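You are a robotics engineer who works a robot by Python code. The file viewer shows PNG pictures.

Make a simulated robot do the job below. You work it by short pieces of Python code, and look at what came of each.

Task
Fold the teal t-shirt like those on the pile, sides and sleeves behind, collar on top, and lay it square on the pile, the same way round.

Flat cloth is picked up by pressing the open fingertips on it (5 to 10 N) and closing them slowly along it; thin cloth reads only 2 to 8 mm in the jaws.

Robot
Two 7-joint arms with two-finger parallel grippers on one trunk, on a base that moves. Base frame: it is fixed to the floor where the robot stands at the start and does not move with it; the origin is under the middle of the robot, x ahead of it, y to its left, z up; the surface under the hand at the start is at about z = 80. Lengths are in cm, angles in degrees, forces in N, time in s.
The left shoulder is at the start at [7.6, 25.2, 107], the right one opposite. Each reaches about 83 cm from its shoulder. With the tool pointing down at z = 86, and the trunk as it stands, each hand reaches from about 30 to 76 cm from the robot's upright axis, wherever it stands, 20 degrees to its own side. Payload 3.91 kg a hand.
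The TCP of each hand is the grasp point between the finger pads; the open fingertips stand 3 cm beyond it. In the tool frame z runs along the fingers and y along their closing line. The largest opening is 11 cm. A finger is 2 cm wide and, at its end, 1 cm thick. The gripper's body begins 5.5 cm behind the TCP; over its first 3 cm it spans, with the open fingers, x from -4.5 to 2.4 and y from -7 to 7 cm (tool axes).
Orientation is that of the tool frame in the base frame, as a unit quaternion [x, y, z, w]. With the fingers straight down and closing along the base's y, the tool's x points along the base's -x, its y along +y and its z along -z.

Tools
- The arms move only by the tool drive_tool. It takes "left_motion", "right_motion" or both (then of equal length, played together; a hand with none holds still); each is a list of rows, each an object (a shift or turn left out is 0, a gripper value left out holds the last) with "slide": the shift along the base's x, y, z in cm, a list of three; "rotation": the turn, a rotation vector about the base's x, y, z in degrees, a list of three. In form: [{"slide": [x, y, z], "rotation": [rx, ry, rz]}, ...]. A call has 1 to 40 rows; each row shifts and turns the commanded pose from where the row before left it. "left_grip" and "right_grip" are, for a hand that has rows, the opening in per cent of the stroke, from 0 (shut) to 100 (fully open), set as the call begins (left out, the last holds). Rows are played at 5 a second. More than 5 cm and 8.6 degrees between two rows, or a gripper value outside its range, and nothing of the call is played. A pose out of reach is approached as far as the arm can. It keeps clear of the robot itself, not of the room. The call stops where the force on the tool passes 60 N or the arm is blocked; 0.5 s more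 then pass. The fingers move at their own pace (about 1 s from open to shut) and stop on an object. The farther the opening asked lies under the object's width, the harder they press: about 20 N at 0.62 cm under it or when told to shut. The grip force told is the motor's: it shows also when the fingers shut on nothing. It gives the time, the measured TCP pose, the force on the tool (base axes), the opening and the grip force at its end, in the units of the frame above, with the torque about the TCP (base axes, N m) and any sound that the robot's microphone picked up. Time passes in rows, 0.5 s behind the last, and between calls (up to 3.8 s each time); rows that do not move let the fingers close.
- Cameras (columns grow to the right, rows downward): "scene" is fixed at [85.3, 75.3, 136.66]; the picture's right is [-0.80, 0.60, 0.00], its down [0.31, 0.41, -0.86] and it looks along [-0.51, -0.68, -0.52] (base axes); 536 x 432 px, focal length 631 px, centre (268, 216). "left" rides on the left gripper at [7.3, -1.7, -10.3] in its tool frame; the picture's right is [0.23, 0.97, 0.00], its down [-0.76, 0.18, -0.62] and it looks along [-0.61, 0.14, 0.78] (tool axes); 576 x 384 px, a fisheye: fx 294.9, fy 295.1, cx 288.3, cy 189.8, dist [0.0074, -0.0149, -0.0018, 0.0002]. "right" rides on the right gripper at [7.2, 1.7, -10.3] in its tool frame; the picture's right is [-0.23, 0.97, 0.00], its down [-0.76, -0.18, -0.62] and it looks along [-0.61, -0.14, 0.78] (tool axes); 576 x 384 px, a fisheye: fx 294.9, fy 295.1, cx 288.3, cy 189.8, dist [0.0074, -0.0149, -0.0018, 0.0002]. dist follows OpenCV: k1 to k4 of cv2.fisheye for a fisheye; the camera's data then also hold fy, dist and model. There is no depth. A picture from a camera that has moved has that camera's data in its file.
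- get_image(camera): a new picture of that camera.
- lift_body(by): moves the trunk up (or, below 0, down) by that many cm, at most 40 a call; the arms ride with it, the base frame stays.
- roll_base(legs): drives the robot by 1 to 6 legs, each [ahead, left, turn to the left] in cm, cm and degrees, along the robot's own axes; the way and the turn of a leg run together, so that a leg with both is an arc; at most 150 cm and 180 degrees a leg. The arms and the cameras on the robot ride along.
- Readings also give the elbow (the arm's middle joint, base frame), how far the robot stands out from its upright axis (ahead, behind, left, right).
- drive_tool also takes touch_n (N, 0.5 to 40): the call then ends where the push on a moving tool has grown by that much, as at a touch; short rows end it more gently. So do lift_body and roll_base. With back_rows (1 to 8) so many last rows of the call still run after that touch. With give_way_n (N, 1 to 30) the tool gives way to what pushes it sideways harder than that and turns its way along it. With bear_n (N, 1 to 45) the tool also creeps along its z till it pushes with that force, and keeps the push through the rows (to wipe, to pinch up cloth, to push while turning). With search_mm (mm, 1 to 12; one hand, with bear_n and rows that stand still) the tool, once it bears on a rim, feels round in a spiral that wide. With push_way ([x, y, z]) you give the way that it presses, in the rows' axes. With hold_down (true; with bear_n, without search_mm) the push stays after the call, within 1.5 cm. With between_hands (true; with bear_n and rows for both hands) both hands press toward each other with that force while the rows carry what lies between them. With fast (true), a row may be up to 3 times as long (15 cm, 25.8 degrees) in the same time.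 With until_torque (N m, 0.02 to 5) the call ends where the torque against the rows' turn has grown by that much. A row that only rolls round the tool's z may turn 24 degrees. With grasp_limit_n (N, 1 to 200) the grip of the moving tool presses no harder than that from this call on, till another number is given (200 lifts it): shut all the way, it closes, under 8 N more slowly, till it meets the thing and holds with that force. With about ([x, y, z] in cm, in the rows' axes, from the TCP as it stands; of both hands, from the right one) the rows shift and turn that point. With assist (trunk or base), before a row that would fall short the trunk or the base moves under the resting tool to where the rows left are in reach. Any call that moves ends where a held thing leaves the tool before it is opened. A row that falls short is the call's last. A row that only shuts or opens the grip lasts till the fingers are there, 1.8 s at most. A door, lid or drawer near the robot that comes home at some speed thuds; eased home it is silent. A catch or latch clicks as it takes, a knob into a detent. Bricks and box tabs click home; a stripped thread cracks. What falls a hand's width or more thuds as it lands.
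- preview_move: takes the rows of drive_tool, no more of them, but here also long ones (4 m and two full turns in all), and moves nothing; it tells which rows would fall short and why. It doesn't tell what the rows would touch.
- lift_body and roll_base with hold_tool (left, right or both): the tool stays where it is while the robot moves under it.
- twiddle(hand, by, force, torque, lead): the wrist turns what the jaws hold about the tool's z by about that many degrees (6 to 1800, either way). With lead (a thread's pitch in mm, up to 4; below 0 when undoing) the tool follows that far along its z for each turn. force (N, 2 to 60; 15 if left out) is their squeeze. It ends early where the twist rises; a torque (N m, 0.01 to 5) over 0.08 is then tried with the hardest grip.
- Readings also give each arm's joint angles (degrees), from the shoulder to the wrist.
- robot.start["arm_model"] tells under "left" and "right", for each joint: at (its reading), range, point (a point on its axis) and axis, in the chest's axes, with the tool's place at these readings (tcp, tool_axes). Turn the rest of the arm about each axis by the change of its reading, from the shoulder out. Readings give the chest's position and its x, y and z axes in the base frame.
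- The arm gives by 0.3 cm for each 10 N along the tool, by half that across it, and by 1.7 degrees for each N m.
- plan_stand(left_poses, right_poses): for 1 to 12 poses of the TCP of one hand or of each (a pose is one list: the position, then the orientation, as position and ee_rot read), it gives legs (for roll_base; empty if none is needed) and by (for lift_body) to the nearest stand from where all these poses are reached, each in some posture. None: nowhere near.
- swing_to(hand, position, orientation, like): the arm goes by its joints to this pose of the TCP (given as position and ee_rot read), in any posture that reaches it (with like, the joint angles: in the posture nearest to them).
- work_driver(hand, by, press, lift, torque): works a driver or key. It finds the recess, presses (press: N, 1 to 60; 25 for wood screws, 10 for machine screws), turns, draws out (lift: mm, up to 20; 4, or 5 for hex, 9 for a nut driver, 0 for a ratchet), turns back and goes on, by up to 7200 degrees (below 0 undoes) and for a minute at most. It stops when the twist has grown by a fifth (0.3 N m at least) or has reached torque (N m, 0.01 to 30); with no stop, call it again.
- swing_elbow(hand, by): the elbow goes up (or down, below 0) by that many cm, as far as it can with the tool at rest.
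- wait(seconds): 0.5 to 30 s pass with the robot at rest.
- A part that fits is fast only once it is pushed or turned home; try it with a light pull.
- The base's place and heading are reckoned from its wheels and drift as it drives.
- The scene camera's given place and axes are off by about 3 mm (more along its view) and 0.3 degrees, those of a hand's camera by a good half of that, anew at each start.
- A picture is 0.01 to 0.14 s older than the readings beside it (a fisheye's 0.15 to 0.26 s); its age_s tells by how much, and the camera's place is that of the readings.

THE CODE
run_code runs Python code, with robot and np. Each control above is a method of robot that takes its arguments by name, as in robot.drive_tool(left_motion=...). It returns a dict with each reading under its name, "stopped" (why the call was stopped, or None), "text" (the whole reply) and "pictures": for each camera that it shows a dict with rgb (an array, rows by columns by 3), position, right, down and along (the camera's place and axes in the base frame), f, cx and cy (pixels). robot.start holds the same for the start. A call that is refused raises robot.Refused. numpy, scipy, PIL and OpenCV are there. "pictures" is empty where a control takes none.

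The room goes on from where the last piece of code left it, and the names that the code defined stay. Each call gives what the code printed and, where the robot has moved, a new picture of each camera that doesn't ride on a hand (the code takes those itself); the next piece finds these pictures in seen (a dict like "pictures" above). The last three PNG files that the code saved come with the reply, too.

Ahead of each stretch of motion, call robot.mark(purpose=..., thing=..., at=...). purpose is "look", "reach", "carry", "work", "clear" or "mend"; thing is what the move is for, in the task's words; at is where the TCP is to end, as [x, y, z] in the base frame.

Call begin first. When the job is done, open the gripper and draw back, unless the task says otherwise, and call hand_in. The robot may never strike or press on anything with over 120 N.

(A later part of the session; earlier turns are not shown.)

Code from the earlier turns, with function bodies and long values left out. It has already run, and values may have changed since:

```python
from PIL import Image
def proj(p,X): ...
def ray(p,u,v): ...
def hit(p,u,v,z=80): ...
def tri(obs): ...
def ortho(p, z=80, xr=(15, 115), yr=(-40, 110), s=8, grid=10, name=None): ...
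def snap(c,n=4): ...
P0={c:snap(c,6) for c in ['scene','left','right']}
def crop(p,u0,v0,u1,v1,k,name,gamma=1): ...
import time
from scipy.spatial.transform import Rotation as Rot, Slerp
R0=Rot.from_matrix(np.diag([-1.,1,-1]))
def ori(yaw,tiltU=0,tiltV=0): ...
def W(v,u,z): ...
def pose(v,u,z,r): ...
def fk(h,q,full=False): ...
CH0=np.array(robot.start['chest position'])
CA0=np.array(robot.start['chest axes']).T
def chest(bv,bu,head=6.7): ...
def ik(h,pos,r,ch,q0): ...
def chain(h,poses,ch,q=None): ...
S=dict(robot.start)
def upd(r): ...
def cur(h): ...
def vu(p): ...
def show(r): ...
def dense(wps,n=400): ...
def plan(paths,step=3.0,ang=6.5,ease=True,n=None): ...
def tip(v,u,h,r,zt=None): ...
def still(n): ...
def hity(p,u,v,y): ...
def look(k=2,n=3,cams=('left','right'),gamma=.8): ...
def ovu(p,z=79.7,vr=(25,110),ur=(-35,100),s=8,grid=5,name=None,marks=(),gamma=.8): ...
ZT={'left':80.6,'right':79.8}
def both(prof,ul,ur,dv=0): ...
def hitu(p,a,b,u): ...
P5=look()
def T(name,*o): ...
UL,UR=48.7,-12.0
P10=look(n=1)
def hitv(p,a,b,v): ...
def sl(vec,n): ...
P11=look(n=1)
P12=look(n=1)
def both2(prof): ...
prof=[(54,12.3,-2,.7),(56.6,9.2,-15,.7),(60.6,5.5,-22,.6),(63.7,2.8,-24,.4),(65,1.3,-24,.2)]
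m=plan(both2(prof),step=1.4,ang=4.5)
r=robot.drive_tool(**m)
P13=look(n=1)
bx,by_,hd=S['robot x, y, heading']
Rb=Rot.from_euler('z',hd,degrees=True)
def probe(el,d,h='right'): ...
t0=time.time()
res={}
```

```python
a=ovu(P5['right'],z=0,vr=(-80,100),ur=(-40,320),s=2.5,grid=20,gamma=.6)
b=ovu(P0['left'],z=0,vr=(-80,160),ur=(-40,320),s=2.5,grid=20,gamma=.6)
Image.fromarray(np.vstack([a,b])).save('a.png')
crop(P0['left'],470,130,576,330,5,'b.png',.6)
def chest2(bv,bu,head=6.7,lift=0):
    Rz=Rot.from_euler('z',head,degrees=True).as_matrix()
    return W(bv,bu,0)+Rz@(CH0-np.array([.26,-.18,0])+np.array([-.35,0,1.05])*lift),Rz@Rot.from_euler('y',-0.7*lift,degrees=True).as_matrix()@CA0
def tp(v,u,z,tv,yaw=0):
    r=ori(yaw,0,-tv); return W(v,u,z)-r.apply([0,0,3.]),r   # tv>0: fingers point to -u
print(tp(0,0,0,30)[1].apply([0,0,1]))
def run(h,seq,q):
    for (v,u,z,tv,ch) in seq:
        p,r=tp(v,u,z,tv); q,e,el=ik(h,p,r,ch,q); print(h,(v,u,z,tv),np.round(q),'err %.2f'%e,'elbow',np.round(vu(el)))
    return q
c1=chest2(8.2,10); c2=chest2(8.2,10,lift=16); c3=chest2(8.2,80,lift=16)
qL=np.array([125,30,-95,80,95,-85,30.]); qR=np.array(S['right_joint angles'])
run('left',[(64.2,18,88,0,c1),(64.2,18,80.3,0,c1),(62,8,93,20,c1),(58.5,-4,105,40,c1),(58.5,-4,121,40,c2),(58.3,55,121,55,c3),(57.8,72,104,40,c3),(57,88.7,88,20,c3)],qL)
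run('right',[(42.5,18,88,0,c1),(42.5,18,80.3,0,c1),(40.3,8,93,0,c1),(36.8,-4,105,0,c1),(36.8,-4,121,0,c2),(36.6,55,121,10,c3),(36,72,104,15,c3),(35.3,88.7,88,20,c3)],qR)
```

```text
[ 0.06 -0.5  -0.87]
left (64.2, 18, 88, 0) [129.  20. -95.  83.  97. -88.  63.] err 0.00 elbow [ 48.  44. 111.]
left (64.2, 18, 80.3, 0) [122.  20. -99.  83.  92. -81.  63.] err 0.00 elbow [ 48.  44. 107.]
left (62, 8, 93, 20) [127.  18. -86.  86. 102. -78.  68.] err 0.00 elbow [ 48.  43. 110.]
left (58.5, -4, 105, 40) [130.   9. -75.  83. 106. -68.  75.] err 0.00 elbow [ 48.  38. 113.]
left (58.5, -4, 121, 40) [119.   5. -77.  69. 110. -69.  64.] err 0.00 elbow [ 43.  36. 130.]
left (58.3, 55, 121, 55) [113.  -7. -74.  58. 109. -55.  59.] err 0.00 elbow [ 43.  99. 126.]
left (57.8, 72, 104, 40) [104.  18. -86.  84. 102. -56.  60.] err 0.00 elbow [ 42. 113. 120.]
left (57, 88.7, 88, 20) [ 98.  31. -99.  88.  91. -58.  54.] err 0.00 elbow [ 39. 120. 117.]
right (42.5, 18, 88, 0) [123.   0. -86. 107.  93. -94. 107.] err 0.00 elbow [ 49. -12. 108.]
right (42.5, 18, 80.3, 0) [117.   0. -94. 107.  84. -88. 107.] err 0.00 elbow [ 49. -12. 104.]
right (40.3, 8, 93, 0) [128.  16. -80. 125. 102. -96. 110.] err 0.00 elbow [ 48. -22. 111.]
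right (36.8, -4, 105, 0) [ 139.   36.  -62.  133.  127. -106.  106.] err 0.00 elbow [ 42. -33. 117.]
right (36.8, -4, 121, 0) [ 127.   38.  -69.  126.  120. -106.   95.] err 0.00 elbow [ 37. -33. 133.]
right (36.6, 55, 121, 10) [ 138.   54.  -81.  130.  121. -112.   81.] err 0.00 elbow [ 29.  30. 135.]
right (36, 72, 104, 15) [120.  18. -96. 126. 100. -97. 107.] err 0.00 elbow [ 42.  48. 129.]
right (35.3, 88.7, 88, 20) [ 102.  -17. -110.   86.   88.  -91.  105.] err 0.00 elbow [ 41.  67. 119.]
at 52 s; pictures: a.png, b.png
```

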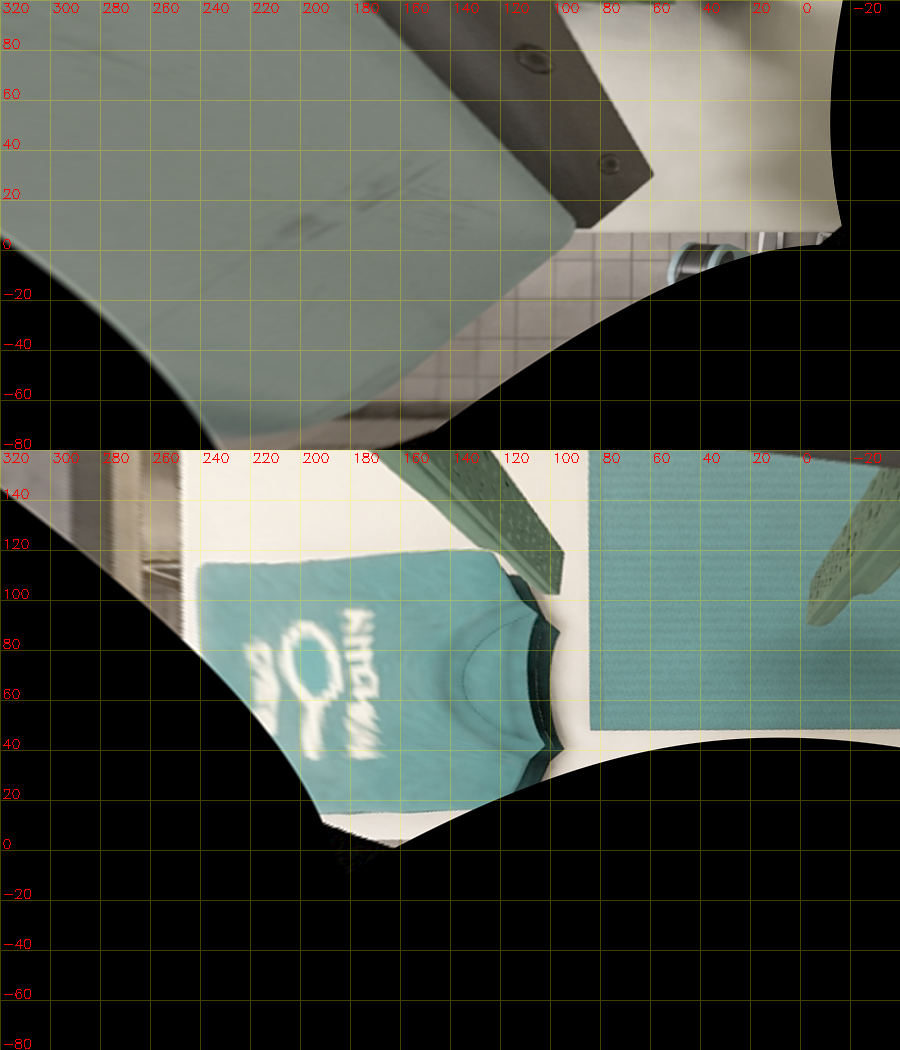

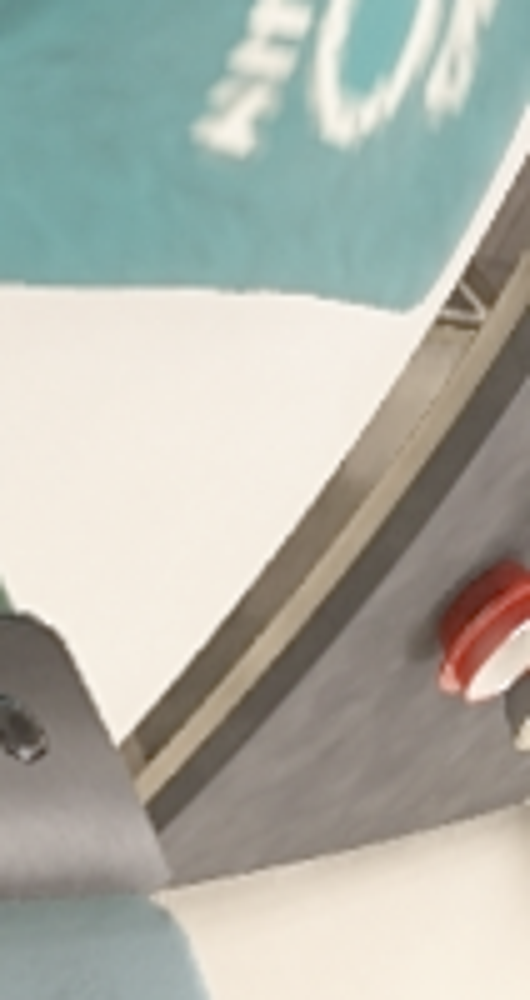

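```python
for y in (10,14,18,22):
    print(y,'knee',hity(P5['left'],58/2,437/2,y),'front',hity(P5['left'],100/2,445/2,y),'bracket',hity(P5['left'],47/2,297/2,y))
print(T('hip disc',(P10['left'],97,247),(P13['left'],60,224)))
print(vu(P5['left']['position']),vu(P5['right']['position']))
crop(P10['left'],0,0,220,220,5,'a.png',.55)
crop(P10['right'],370,0,576,220,5,'b.png',.55)
# table's left end
print([vu(hit(P0['left'],470+a/5,130+b/5,80.2)) for a,b in [(120,745),(300,510),(520,170)]])
print([vu(hit(P0['left'],470+a/5,130+b/5,z)) for z in (80,86,90) for a,b in [(165,888),(520,385)]])
```

```text
10 knee [ 9.35 10.   36.7 ] front [14.96 10.   39.07] bracket [ 4.49 10.    5.09]
14 knee [10.59 14.   41.15] front [15.75 14.   43.33] bracket [ 6.12 14.   12.1 ]
18 knee [11.83 18.   45.6 ] front [16.53 18.   47.59] bracket [ 7.75 18.   19.1 ]
22 knee [13.07 22.   50.05] front [17.32 22.   51.85] bracket [ 9.38 22.   26.1 ]
hip disc [-9.66 23.88 69.55] [0.23 0.23]
[-9.66 23.88 69.55]
[31.47 56.27 91.84] [ 31.41 -19.7   91.15]
[array([ 96.14, 104.47,  80.2 ]), array([ 76.12, 103.3 ,  80.2 ]), array([ 54.52, 103.69,  80.2 ])]
[array([117.73, 128.16,  80.  ]), array([ 66.71, 118.11,  80.  ]), array([105.13, 113.48,  86.  ]), array([ 62.29, 105.05,  86.  ]), array([ 96.73, 103.7 ,  90.  ]), array([59.35, 96.33, 90.  ])]
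at 52 s; pictures: a.png, b.png
```

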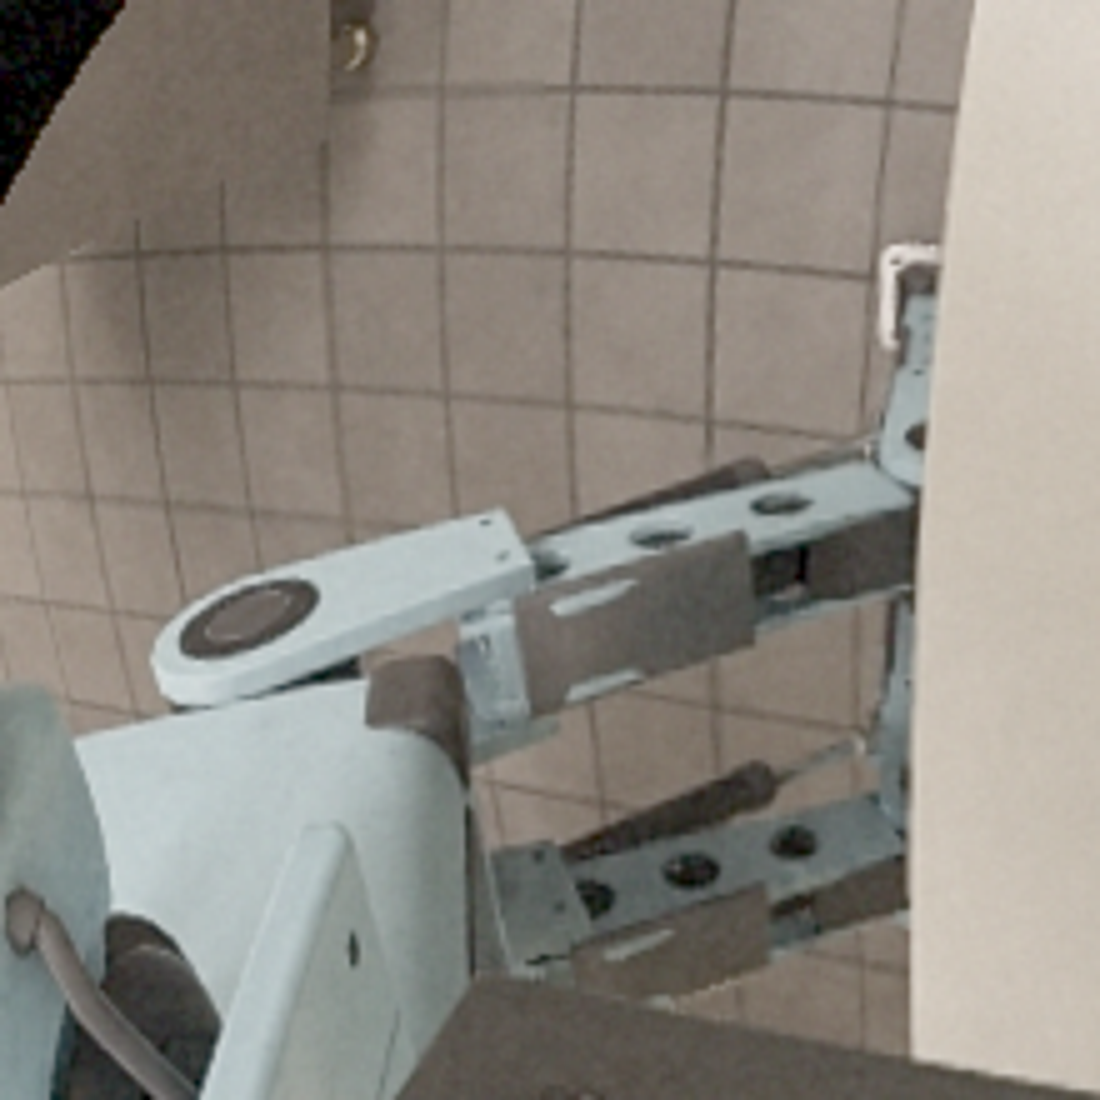

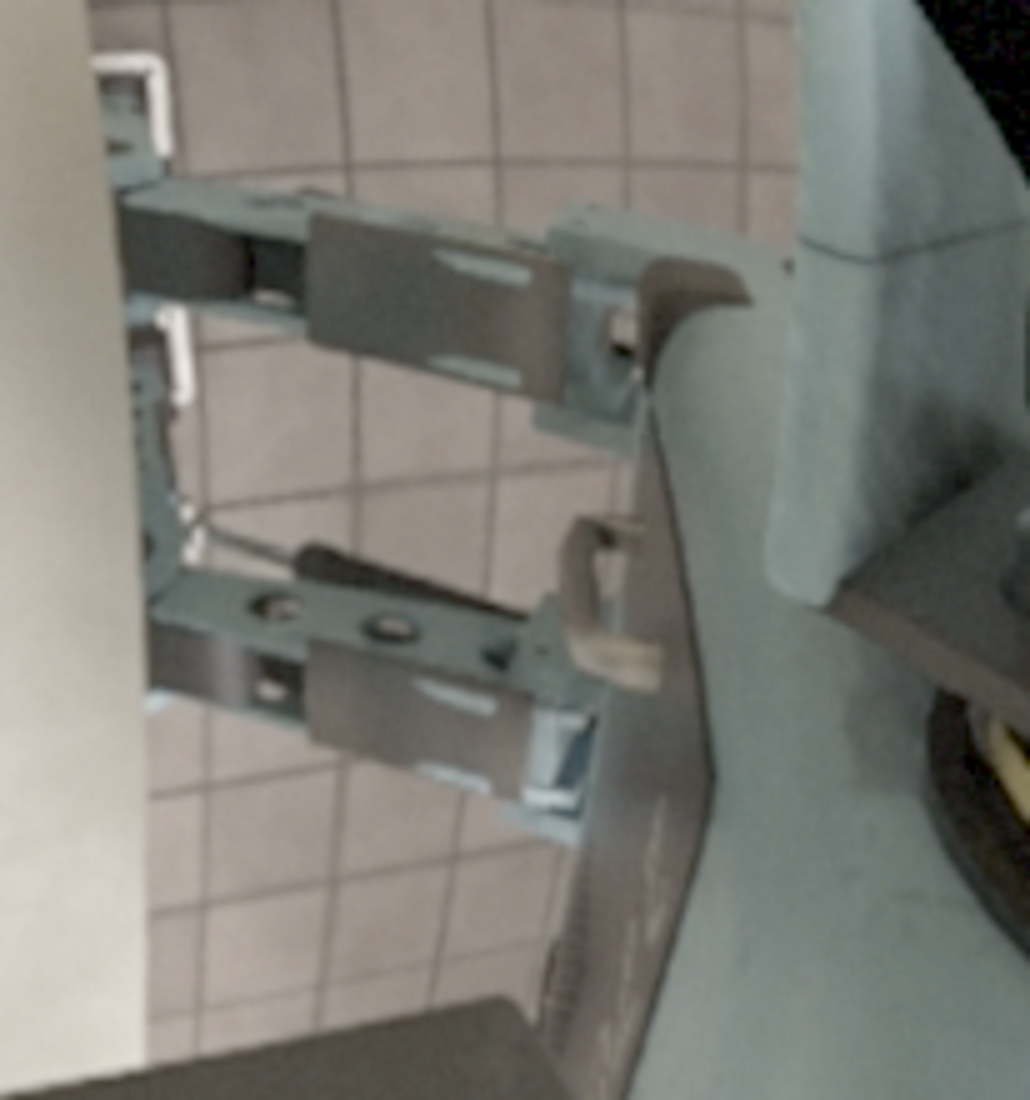

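```python
print('castor',vu(hit(P10['left'],355/5,45/5,4)),vu(hit(P11['left'],139/2,20/2,4)))
print(robot.get_image(camera='scene').keys())
a=ovu(P10['left'],z=0,vr=(-120,30),ur=(-60,100),s=6,grid=20,gamma=.6,name='a.png')
crop(P13['left'],0,0,80,200,5,'b.png',.5)
crop(P12['left'],0,0,80,200,5,'c.png',.5)
print(vu(hit(P13['left'],5,65,0)),vu(hit(P13['left'],5,65,20)))
```

```text
castor [-54.5   42.39   4.  ] [-55.3   42.35   4.  ]
dict_keys(['stopped', 'text', 'taken', 'pictures'])
[-309.06  -26.79    0.  ] [-229.4    -9.34   20.  ]
at 52 s; pictures: a.png, b.png, c.png
```

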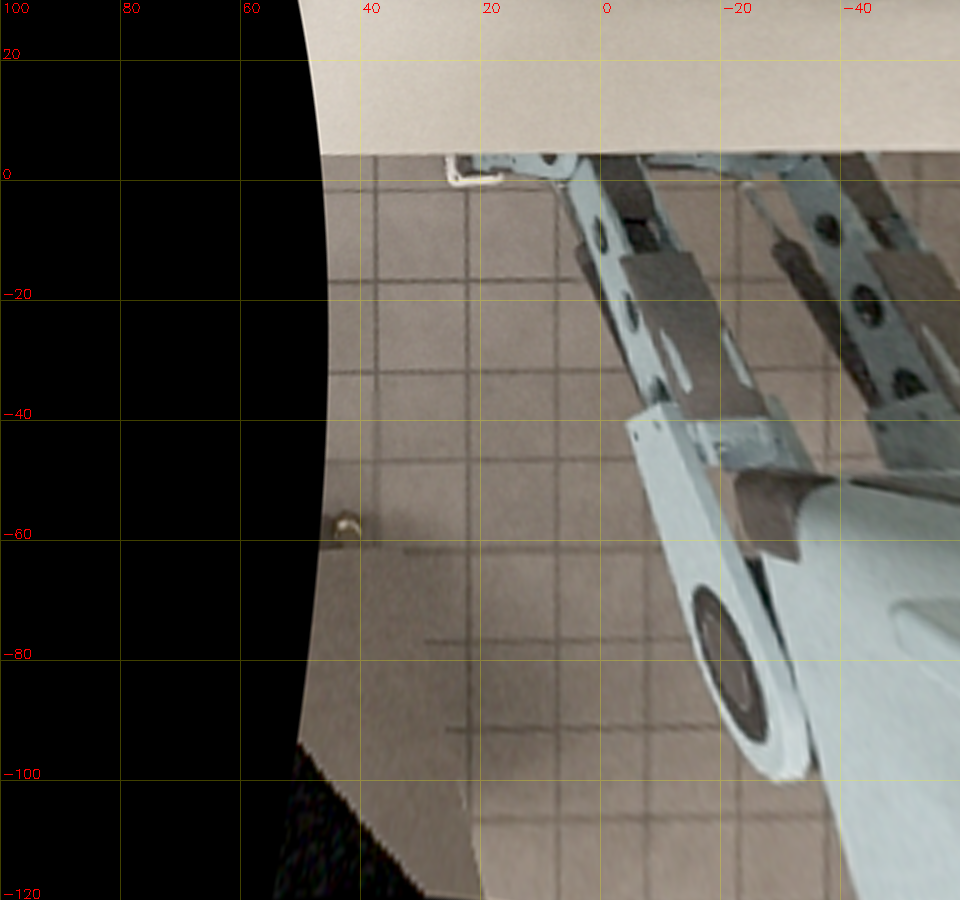

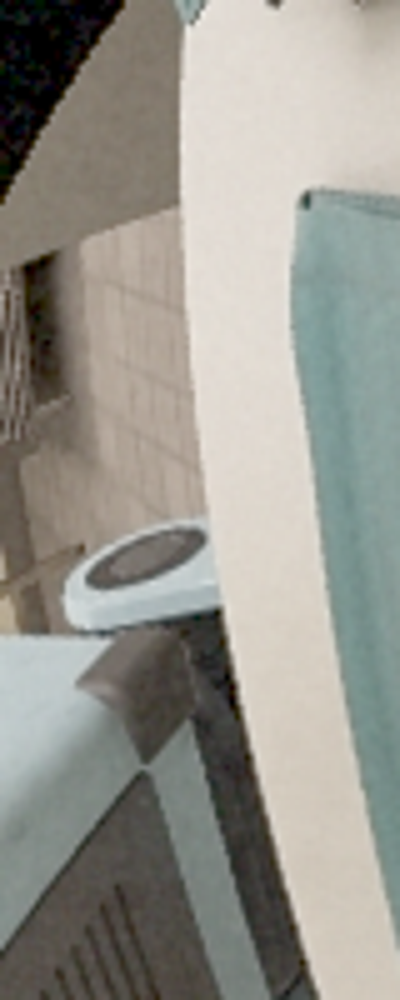

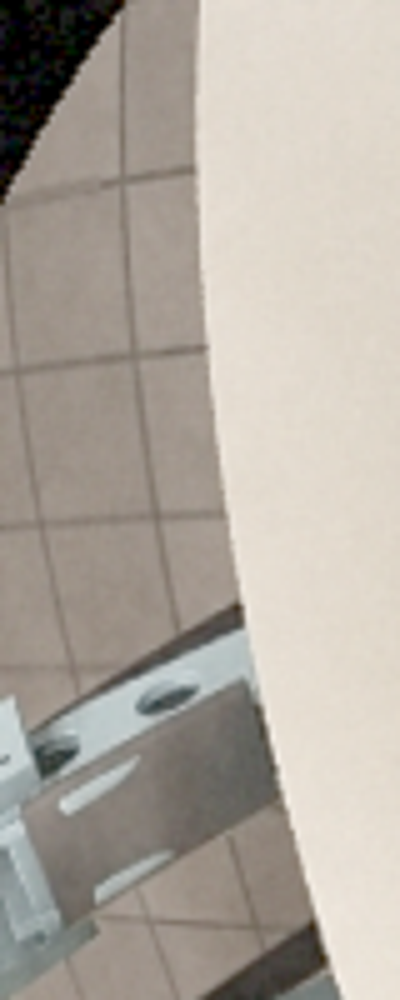

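```python
UM=18.0
def rel(h,yaw,u): return [cur(h),tip(66.6,u,3.4,ori(yaw,21),ZT[h]),tip(66.8,u,7.5,ori(yaw,10),ZT[h])]
pl=rel('left',-90,UL+.2)+[tip(65,36,12,ori(-50),ZT['left']),tip(64,UM,9,ori(0),ZT['left'])]
pr=rel('right',90,UR-.2)+[tip(54,0,12,ori(50),ZT['right']),tip(42.5,UM,9,ori(0),ZT['right'])]
m=plan({'left':pl,'right':pr},step=3.5,ang=7.5); print(len(m['left_motion'])); print(robot.preview_move(**m)['text'])
```

```text
17
left hand would fall short: row 13, 14, 15, 16, 17 (row 13: joint 2 at its end (1 is at the shoulder); short by 0.6 cm and 1.0 degrees; another posture of the arm reaches the last pose; with assist the robot looks for a place from which the rows are in reach)
at 52 s; pictures: scene
```

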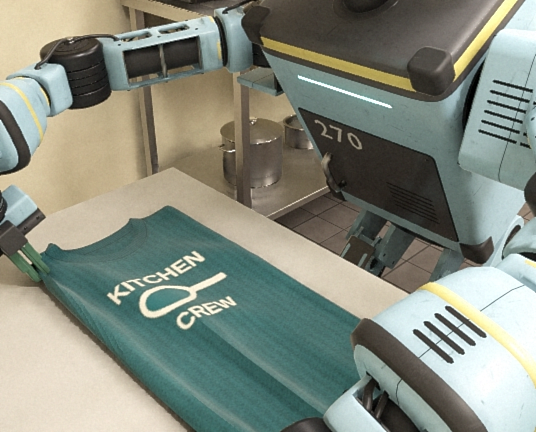

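```python
ch=(np.array(S['chest position']),np.array(S['chest axes']).T)
for start in [(60,49,17,-70),(56,50,17,-45)]:
    p,r=tip(start[0],start[1],start[2],ori(start[3]),ZT['left'])
    q0,e,_=ik('left',p,r,ch,np.array([-28,130,50,88,108,-85,-62.]))
    p1,r1=tip(63,20,14,ori(0),ZT['left'])
    q1,e1,_=ik('left',p1,r1,ch,np.array([132,22,-95,85,99,-92,63.]))
    print(start,q0,e,q1,e1)
    for s in np.linspace(0,1,11):
        Tt,Ro,PP=fk('left',q0+(q1-q0)*s,True); print(round(s,1),vu(ch[0]+ch[1]@Tt),(ch[1]@Ro)[:,2],'elbow',vu(ch[0]+ch[1]@PP[3]))
```

```text
(60, 49, 17, -70) [-15.34 122.75  52.34  95.01 111.56 -88.48 -40.01] 0.0008201018221693759 [134.9   24.25 -92.29  88.   101.86 -93.52  63.85] 0.00013858175619046886
0.0 [ 60.   49.  100.6] [-0. -0. -1.] elbow [ 31.99  61.95 119.31]
0.1 [ 56.76  57.79 101.3 ] [ 0.05 -0.03 -1.  ] elbow [ 25.87  65.19 118.19]
0.2 [53.35 63.19 99.09] [ 0.09 -0.12 -0.99] elbow [ 21.26  67.4  114.53]
0.3 [51.6  64.56 94.83] [ 0.13 -0.25 -0.96] elbow [ 19.13  68.45 109.26]
0.4 [52.32 61.93 90.28] [ 0.14 -0.4  -0.91] elbow [ 19.93  68.27 103.68]
0.5 [55.07 55.95 87.2 ] [ 0.12 -0.52 -0.85] elbow [23.48 66.86 99.15]
0.6 [58.54 47.75 86.54] [ 0.05 -0.59 -0.81] elbow [29.02 64.32 96.82]
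0.7 [61.32 38.75 88.15] [-0.04 -0.57 -0.82] elbow [35.36 60.77 97.35]
0.8 [62.7  30.4  91.07] [-0.1  -0.47 -0.88] elbow [ 41.19  56.42 100.81]
0.9 [62.95 23.89 94.31] [-0.1  -0.27 -0.96] elbow [ 45.3   51.49 106.71]
1.0 [63.  20.  97.6] [ 0. -0. -1.] elbow [ 46.87  46.2  114.1 ]
(56, 50, 17, -45) [ -9.85 116.03  50.18 103.54 109.9  -90.65 -12.47] 0.001728255828245896 [134.9   24.25 -92.29  88.   101.86 -93.52  63.85] 0.00013858175619046886
0.0 [ 56.   50.  100.6] [-0. -0. -1.] elbow [ 28.6   64.14 118.23]
0.1 [ 53.6   56.81 100.19] [ 0.04 -0.06 -1.  ] elbow [ 23.42  66.58 116.02]
0.2 [51.53 60.56 97.58] [ 0.09 -0.17 -0.98] elbow [ 20.02  68.08 111.84]
0.3 [51.04 60.83 93.7 ] [ 0.12 -0.31 -0.94] elbow [ 19.07  68.52 106.65]
0.4 [52.5  57.73 90.02] [ 0.12 -0.44 -0.89] elbow [ 20.77  67.88 101.62]
0.5 [55.36 51.89 87.82] [ 0.09 -0.54 -0.84] elbow [24.79 66.18 97.89]
0.6 [58.5  44.31 87.66] [ 0.02 -0.59 -0.81] elbow [30.36 63.51 96.34]
0.7 [60.88 36.22 89.26] [-0.06 -0.56 -0.82] elbow [36.4  59.99 97.43]
0.8 [62.1  28.85 91.81] [-0.11 -0.45 -0.89] elbow [ 41.77  55.81 101.14]
0.9 [62.54 23.23 94.61] [-0.09 -0.26 -0.96] elbow [ 45.49  51.14 106.97]
1.0 [63.  20.  97.6] [ 0. -0. -1.] elbow [ 46.87  46.2  114.1 ]
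at 52 s; pictures: none, as the robot has not moved
```

```python
def swingpath(q0,q1):
    out=[]
    for s in np.linspace(0,1,21):
        Tt,Ro=fk('left',q0+(q1-q0)*s); out.append(vu(ch[0]+ch[1]@Tt))
    return np.array(out)
for start in [(56,47,22,-45),(52,48,22,-45),(50,46,20,-45)]:
  p,r=tip(start[0],start[1],start[2],ori(start[3]),ZT['left'])
  q0,e,_=ik('left',p,r,ch,np.array([-28,130,50,88,108,-85,-62.]))
  for end in [(63.5,19,11),(60,28,13)]:
    for j1,j3 in [(135,-92),(150,-110),(165,-125)]:
      p1,r1=tip(*end,ori(0),ZT['left'])
      q1,e1,el=ik('left',p1,r1,ch,np.array([j1,22,j3,85,99,-80,63.]))
      pa=swingpath(q0,q1); i=pa[:,2].argmin()
      over=pa[pa[:,1]>50]
      print(start,end,np.round(q0),np.round(q1),'min',pa[i],'sink %.1f'%(p1[2]-pa[i,2]),'maxu %.0f'%pa[:,1].max(),'over pile %.1f'%(over[:,2].min() if len(over) else 0))
```

```text
(56, 47, 22, -45) (63.5, 19, 11) [ -5. 122.  51. 102. 116. -93. -10.] [134.  23. -97.  87. 102. -89.  64.] min [58.8  44.77 87.87] sink 6.7 maxu 61 over pile 89.0
(56, 47, 22, -45) (63.5, 19, 11) [ -5. 122.  51. 102. 116. -93. -10.] [ 142.   21. -108.   87.  110.  -81.   62.] min [59.51 41.69 88.45] sink 6.1 maxu 60 over pile 89.1
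(56, 47, 22, -45) (63.5, 19, 11) [ -5. 122.  51. 102. 116. -93. -10.] [ 148.   19. -116.   87.  116.  -75.   59.] min [58.67 43.53 88.82] sink 5.8 maxu 60 over pile 90.2
(56, 47, 22, -45) (60, 28, 13) [ -5. 122.  51. 102. 116. -93. -10.] [137.  39. -96. 101. 103. -91.  62.] min [56.48 44.78 91.57] sink 5.0 maxu 60 over pile 92.0
(56, 47, 22, -45) (60, 28, 13) [ -5. 122.  51. 102. 116. -93. -10.] [ 148.   37. -110.  101.  110.  -83.   59.] min [56.28 45.05 91.78] sink 4.8 maxu 59 over pile 92.6
(56, 47, 22, -45) (60, 28, 13) [ -5. 122.  51. 102. 116. -93. -10.] [ 155.   34. -121.  101.  116.  -76.   57.] min [56.91 42.03 91.93] sink 4.7 maxu 59 over pile 93.3
(52, 48, 22, -45) (63.5, 19, 11) [ -2. 114.  53. 109. 114. -98.  -7.] [134.  23. -97.  87. 102. -89.  64.] min [58.43 41.65 89.16] sink 5.4 maxu 58 over pile 91.0
(52, 48, 22, -45) (63.5, 19, 11) [ -2. 114.  53. 109. 114. -98.  -7.] [ 142.   21. -108.   87.  110.  -81.   62.] min [57.61 42.57 89.84] sink 4.8 maxu 57 over pile 92.4
(52, 48, 22, -45) (63.5, 19, 11) [ -2. 114.  53. 109. 114. -98.  -7.] [ 148.   19. -116.   87.  116.  -75.   59.] min [57.96 39.9  90.26] sink 4.3 maxu 57 over pile 92.3
(52, 48, 22, -45) (60, 28, 13) [ -2. 114.  53. 109. 114. -98.  -7.] [137.  39. -96. 101. 103. -91.  62.] min [54.99 45.23 92.49] sink 4.1 maxu 57 over pile 93.4
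(52, 48, 22, -45) (60, 28, 13) [ -2. 114.  53. 109. 114. -98.  -7.] [ 148.   37. -110.  101.  110.  -83.   59.] min [55.69 42.02 92.78] sink 3.8 maxu 56 over pile 94.1
(52, 48, 22, -45) (60, 28, 13) [ -2. 114.  53. 109. 114. -98.  -7.] [ 155.   34. -121.  101.  116.  -76.   57.] min [55.18 42.37 93.01] sink 3.6 maxu 56 over pile 94.9
(50, 46, 20, -45) (63.5, 19, 11) [ -3. 113.  53. 117. 114. -96.  -1.] [134.  23. -97.  87. 102. -89.  64.] min [57.86 39.88 89.5 ] sink 5.1 maxu 55 over pile 92.4
(50, 46, 20, -45) (63.5, 19, 11) [ -3. 113.  53. 117. 114. -96.  -1.] [ 142.   21. -108.   87.  110.  -81.   62.] min [56.93 40.55 90.17] sink 4.4 maxu 54 over pile 92.4
(50, 46, 20, -45) (63.5, 19, 11) [ -3. 113.  53. 117. 114. -96.  -1.] [ 148.   19. -116.   87.  116.  -75.   59.] min [57.12 37.87 90.62] sink 4.0 maxu 54 over pile 93.7
(50, 46, 20, -45) (60, 28, 13) [ -3. 113.  53. 117. 114. -96.  -1.] [137.  39. -96. 101. 103. -91.  62.] min [54.43 43.49 92.58] sink 4.0 maxu 54 over pile 94.2
(50, 46, 20, -45) (60, 28, 13) [ -3. 113.  53. 117. 114. -96.  -1.] [ 148.   37. -110.  101.  110.  -83.   59.] min [54.96 40.25 92.89] sink 3.7 maxu 54 over pile 94.9
(50, 46, 20, -45) (60, 28, 13) [ -3. 113.  53. 117. 114. -96.  -1.] [ 155.   34. -121.  101.  116.  -76.   57.] min [54.32 40.36 93.12] sink 3.5 maxu 53 over pile 95.7
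at 52 s; pictures: none, as the robot has not moved
```

```python
robot.mark(purpose='clear',thing='teal t-shirt, far fold',at=[float(a) for a in W(42.5,UM,93)])
pl=rel('left',-90,UL+.2)+[tip(61,48.5,16,ori(-55),ZT['left']),tip(52,48,23,ori(-10),ZT['left'])]
pr=rel('right',90,UR-.2)+[tip(55,0,12,ori(50),ZT['right']),tip(42.5,UM,11,ori(0),ZT['right'])]
m=plan({'left':pl,'right':pr},step=3.2,ang=7.5); m={k:still(2)+v for k,v in m.items()}
t_=robot.preview_move(**m)['text']; print(t_)
if 'every row' in t_:
    r=robot.drive_tool(**m,left_grip=24,right_grip=24); show(r)
    P14=look(); P14['scene']=snap('scene',3)
    ovu(P14['scene'],z=81,vr=(25,80),ur=(-30,60),s=12,name='a.png')
```

```text
every row is in reach
t 56.6 stopped: None
left vuz [ 51.98  48.07 106.55] zaxis [ 0.   -0.01 -1.  ] F [0.1, 0.2, -0.3] w 2.65 g 0.1 q [6.3, 117.9, 42.6, 108.4, 118.4, -94.2, 25.4]
right vuz [42.49 18.05 93.74] zaxis [ 0. -0. -1.] F [-0.2, -0.3, 0.2] w 2.6 g 0.1 q [134.3, 0.0, -90.2, 107.4, 102.0, -86.3, 107.3]
at 57 s; pictures: scene, left.png, right.png, a.png
```

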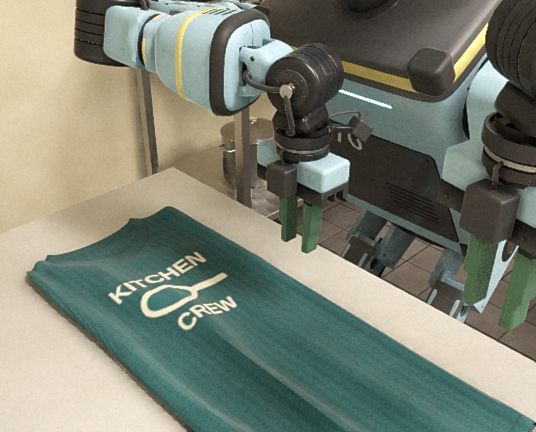

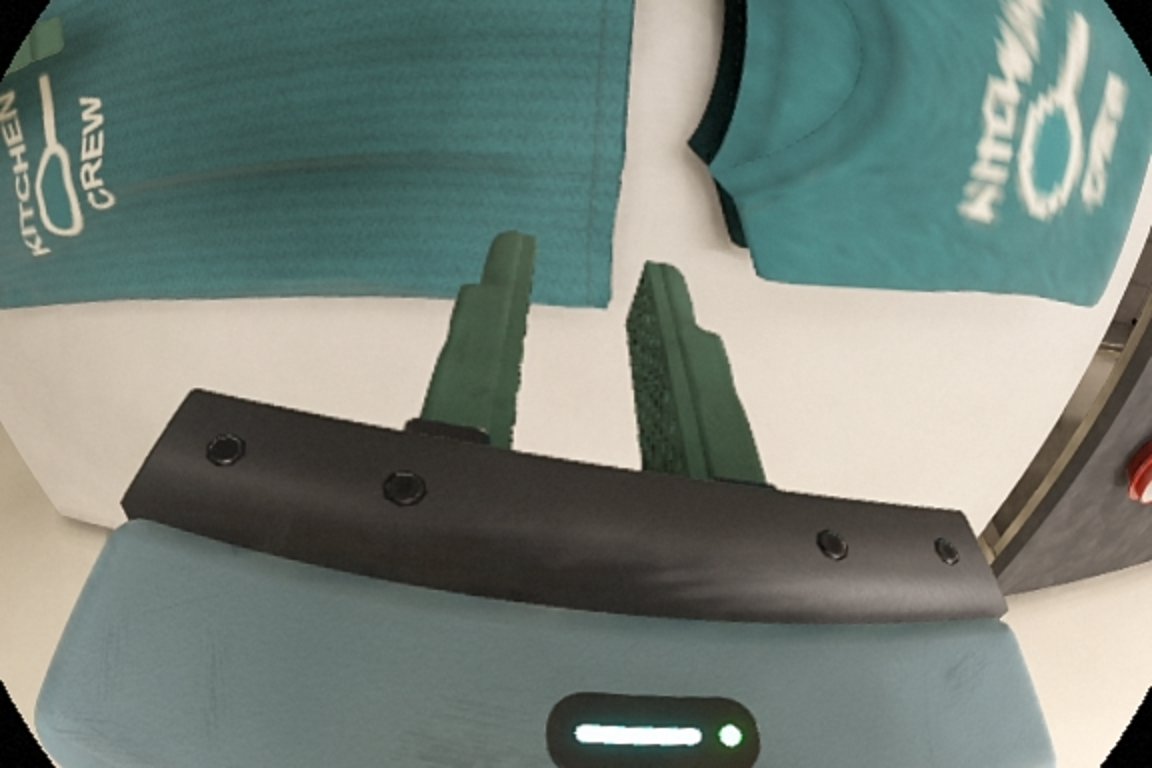

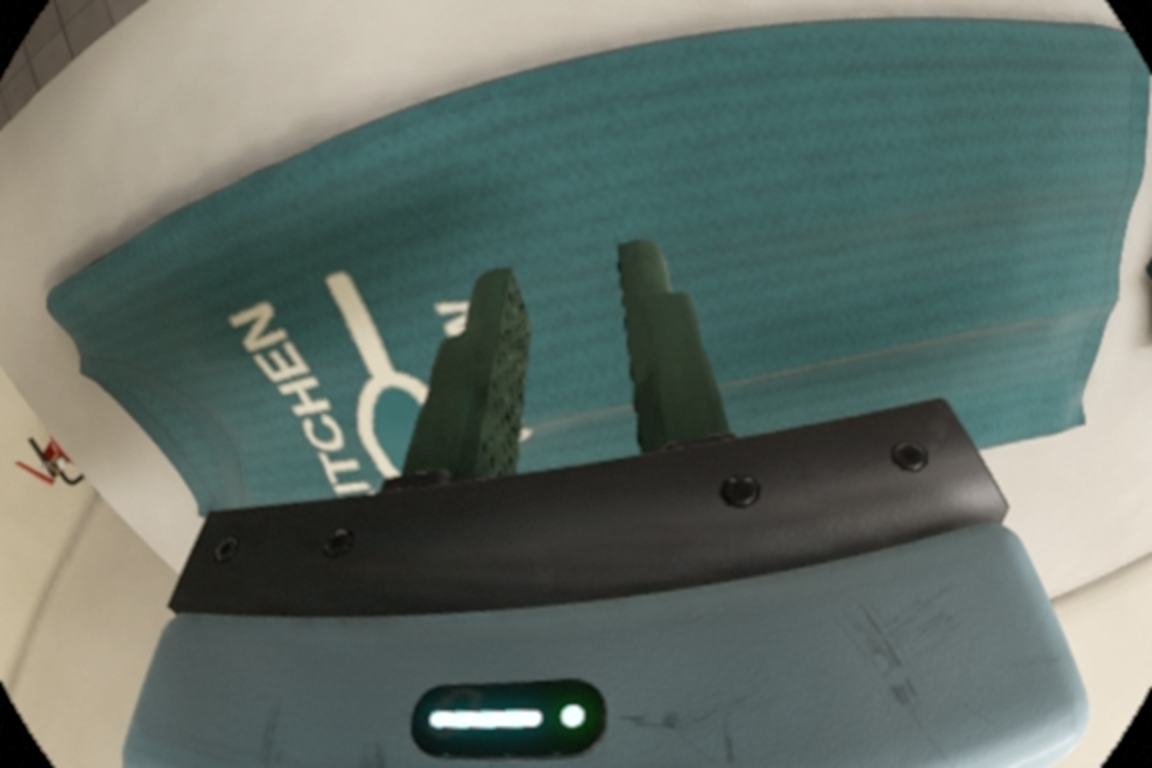

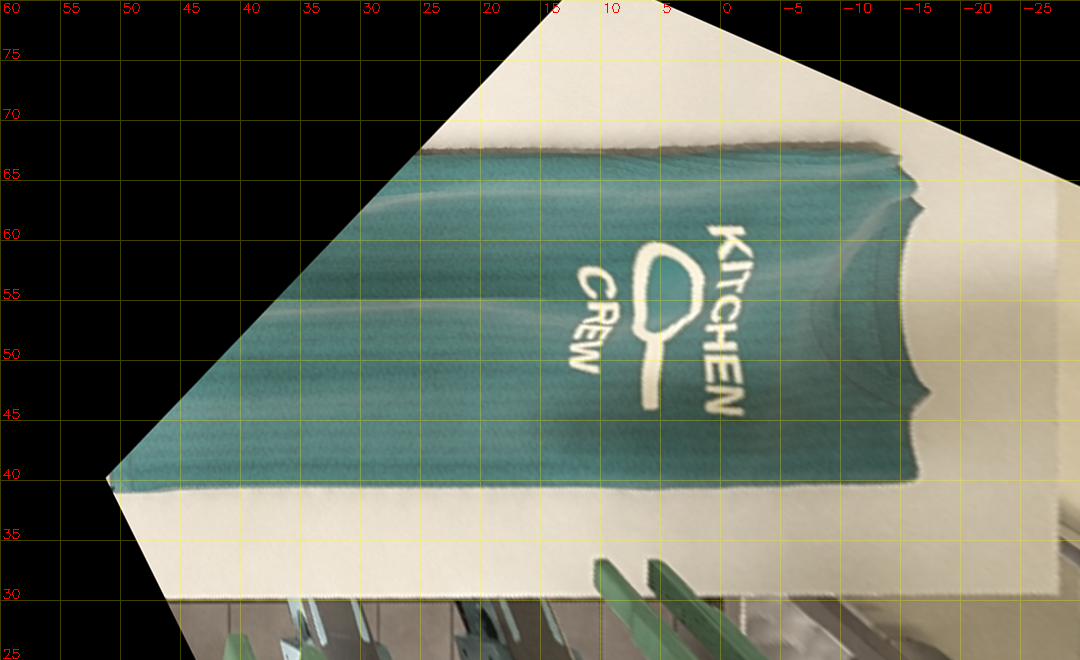

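```python
T('pile fold cornerF',(P14['left'],1097,305),(P0['left'],1107,385))
T('pile shF',(P14['left'],762,278),(P0['left'],860,362))
T('pile neckF',(P14['left'],708,164),(P0['left'],834,274))
T('handle end',(P14['left'],1078,14),(P0['left'],1134,155))
T('K',(P14['left'],960,213),(P0['left'],1017,314))
T('red',(P14['left'],1132,497),(P0['left'],1120,537))
T('steel back',(P14['left'],1008,593),(P0['left'],1006,615))
ovu(P14['left'],z=86,vr=(35,70),ur=(50,100),s=20,name='a.png')
ovu(P14['left'],z=81.3,vr=(35,75),ur=(0,58),s=18,name='b.png')
ovu(P14['right'],z=80.5,vr=(32,72),ur=(-22,56),s=14,name='c.png')
```

```text
pile fold cornerF [57.59 87.03 88.67] [0.08 0.08]
pile shF [60.32 59.66 86.3 ] [0.01 0.01]
pile neckF [53.89 55.2  85.81] [0.14 0.14]
handle end [38.4  77.62 86.73] [0.09 0.09]
K [53.88 71.85 86.74] [0.03 0.03]
red [ 72.64 100.78  95.15] [0.03 0.03]
steel back [ 93.82 100.5   91.2 ] [0.16 0.16]
at 57 s; pictures: a.png, b.png, c.png
```

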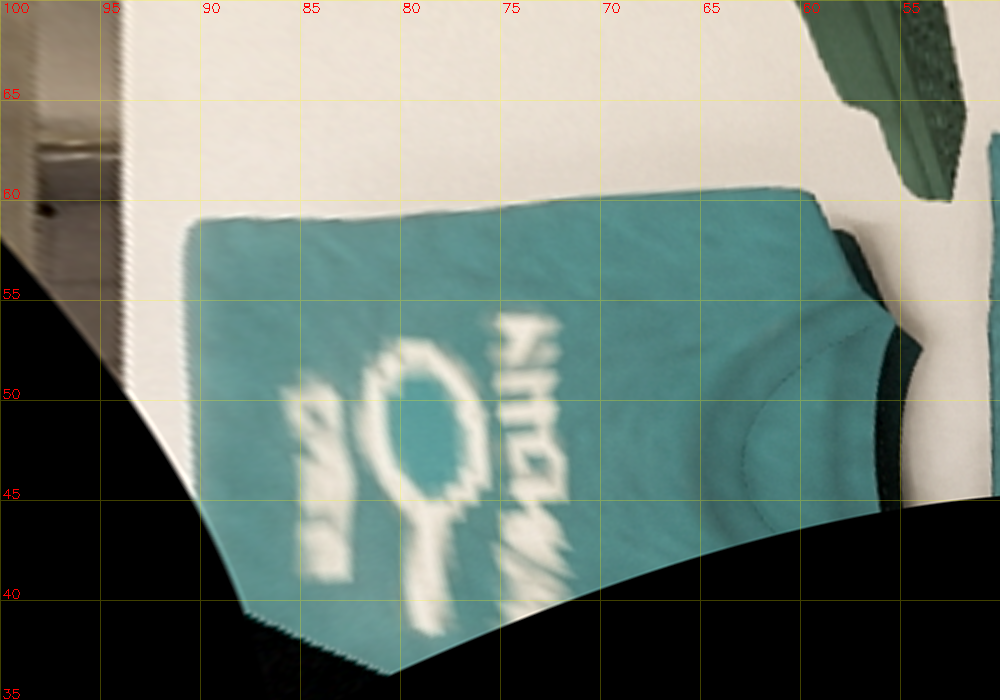

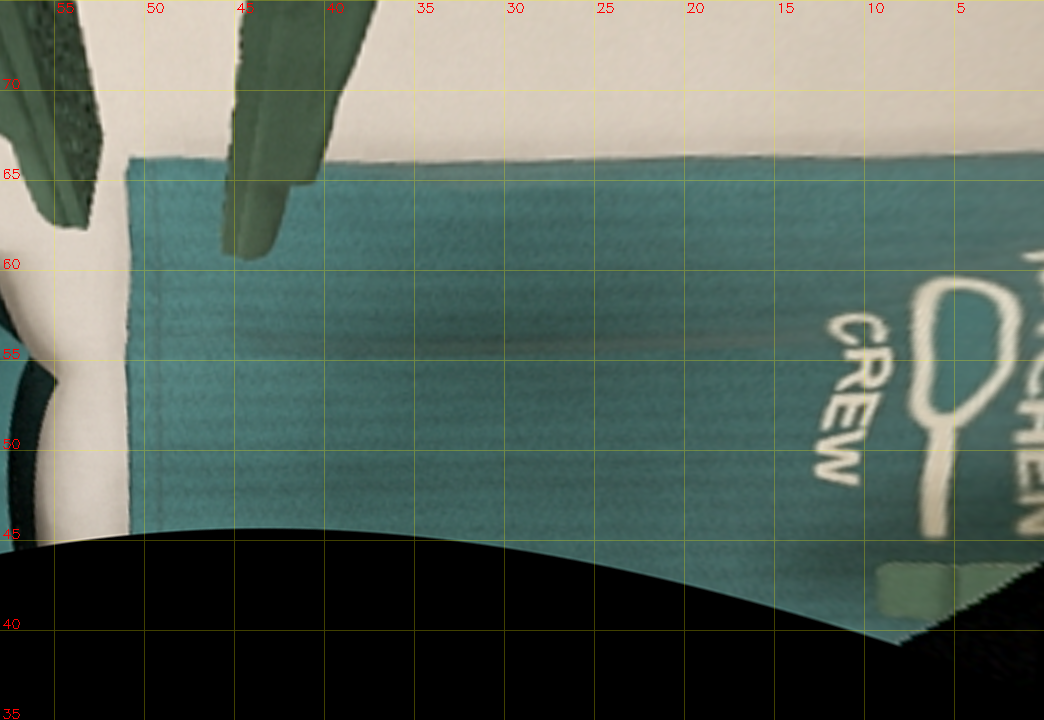

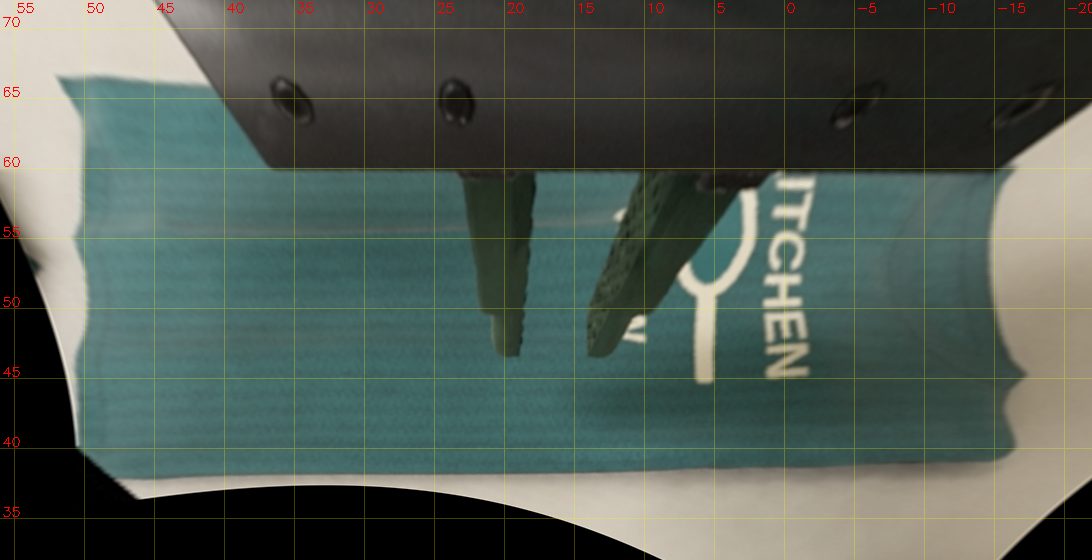

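```python
UM=17.5; VN,VFa=41.2,63.2
robot.mark(purpose='reach',thing='teal t-shirt, middle of both long edges',at=[float(a) for a in W(VFa,UM,83.8)])
ch=(np.array(S['chest position']),np.array(S['chest axes']).T)
p1,r1=tip(62,22,13,ori(0),ZT['left'])
q1,e1,el=ik('left',p1,r1,ch,np.array([146,25,-105,90,105,-85,62.]))
pa=swingpath(np.array(S['left_joint angles']),q1); print(q1,e1); print(pa[::2])
try:
    r=robot.swing_to(hand='left',position=[float(a) for a in p1],orientation=[float(a) for a in r1.as_quat()],like=[float(a) for a in q1]); show(r)
    P15=look()
    ovu(P15['left'],z=81.3,vr=(45,75),ur=(-22,56),s=14,name='a.png',marks=[(VFa,UM-3),(VFa,UM+3)])
except robot.Refused as e: print('refused',e)
```

```text
[ 143.1    27.06 -104.82   92.76  108.72  -84.61   62.32] 0.00010031721693348492
[[ 51.99  48.05 106.54]
 [ 50.6   53.78 105.14]
 [ 49.82  56.74 101.99]
 [ 50.45  56.56  98.08]
 [ 52.49  53.36  94.65]
 [ 55.27  47.75  92.59]
 [ 57.82  40.74  92.09]
 [ 59.49  33.56  92.72]
 [ 60.29  27.44  93.78]
 [ 60.85  23.38  94.94]
 [ 62.    22.    96.6 ]]
t 62.6 stopped: None
left vuz [62.   22.04 96.6 ] zaxis [ 0.  0. -1.] F [0.4, 0.4, 0.0] w 2.65 g 0.1 q [140.1, 27.7, -101.0, 92.9, 106.0, -87.0, 63.1]
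right vuz [42.49 18.01 93.72] zaxis [ 0. -0. -1.] F [0.0, 0.0, 0.2] w 2.6 g 0.2 q [134.5, 0.1, -90.7, 107.4, 102.1, -85.6, 107.0]
at 63 s; pictures: scene, left.png, right.png, a.png
```

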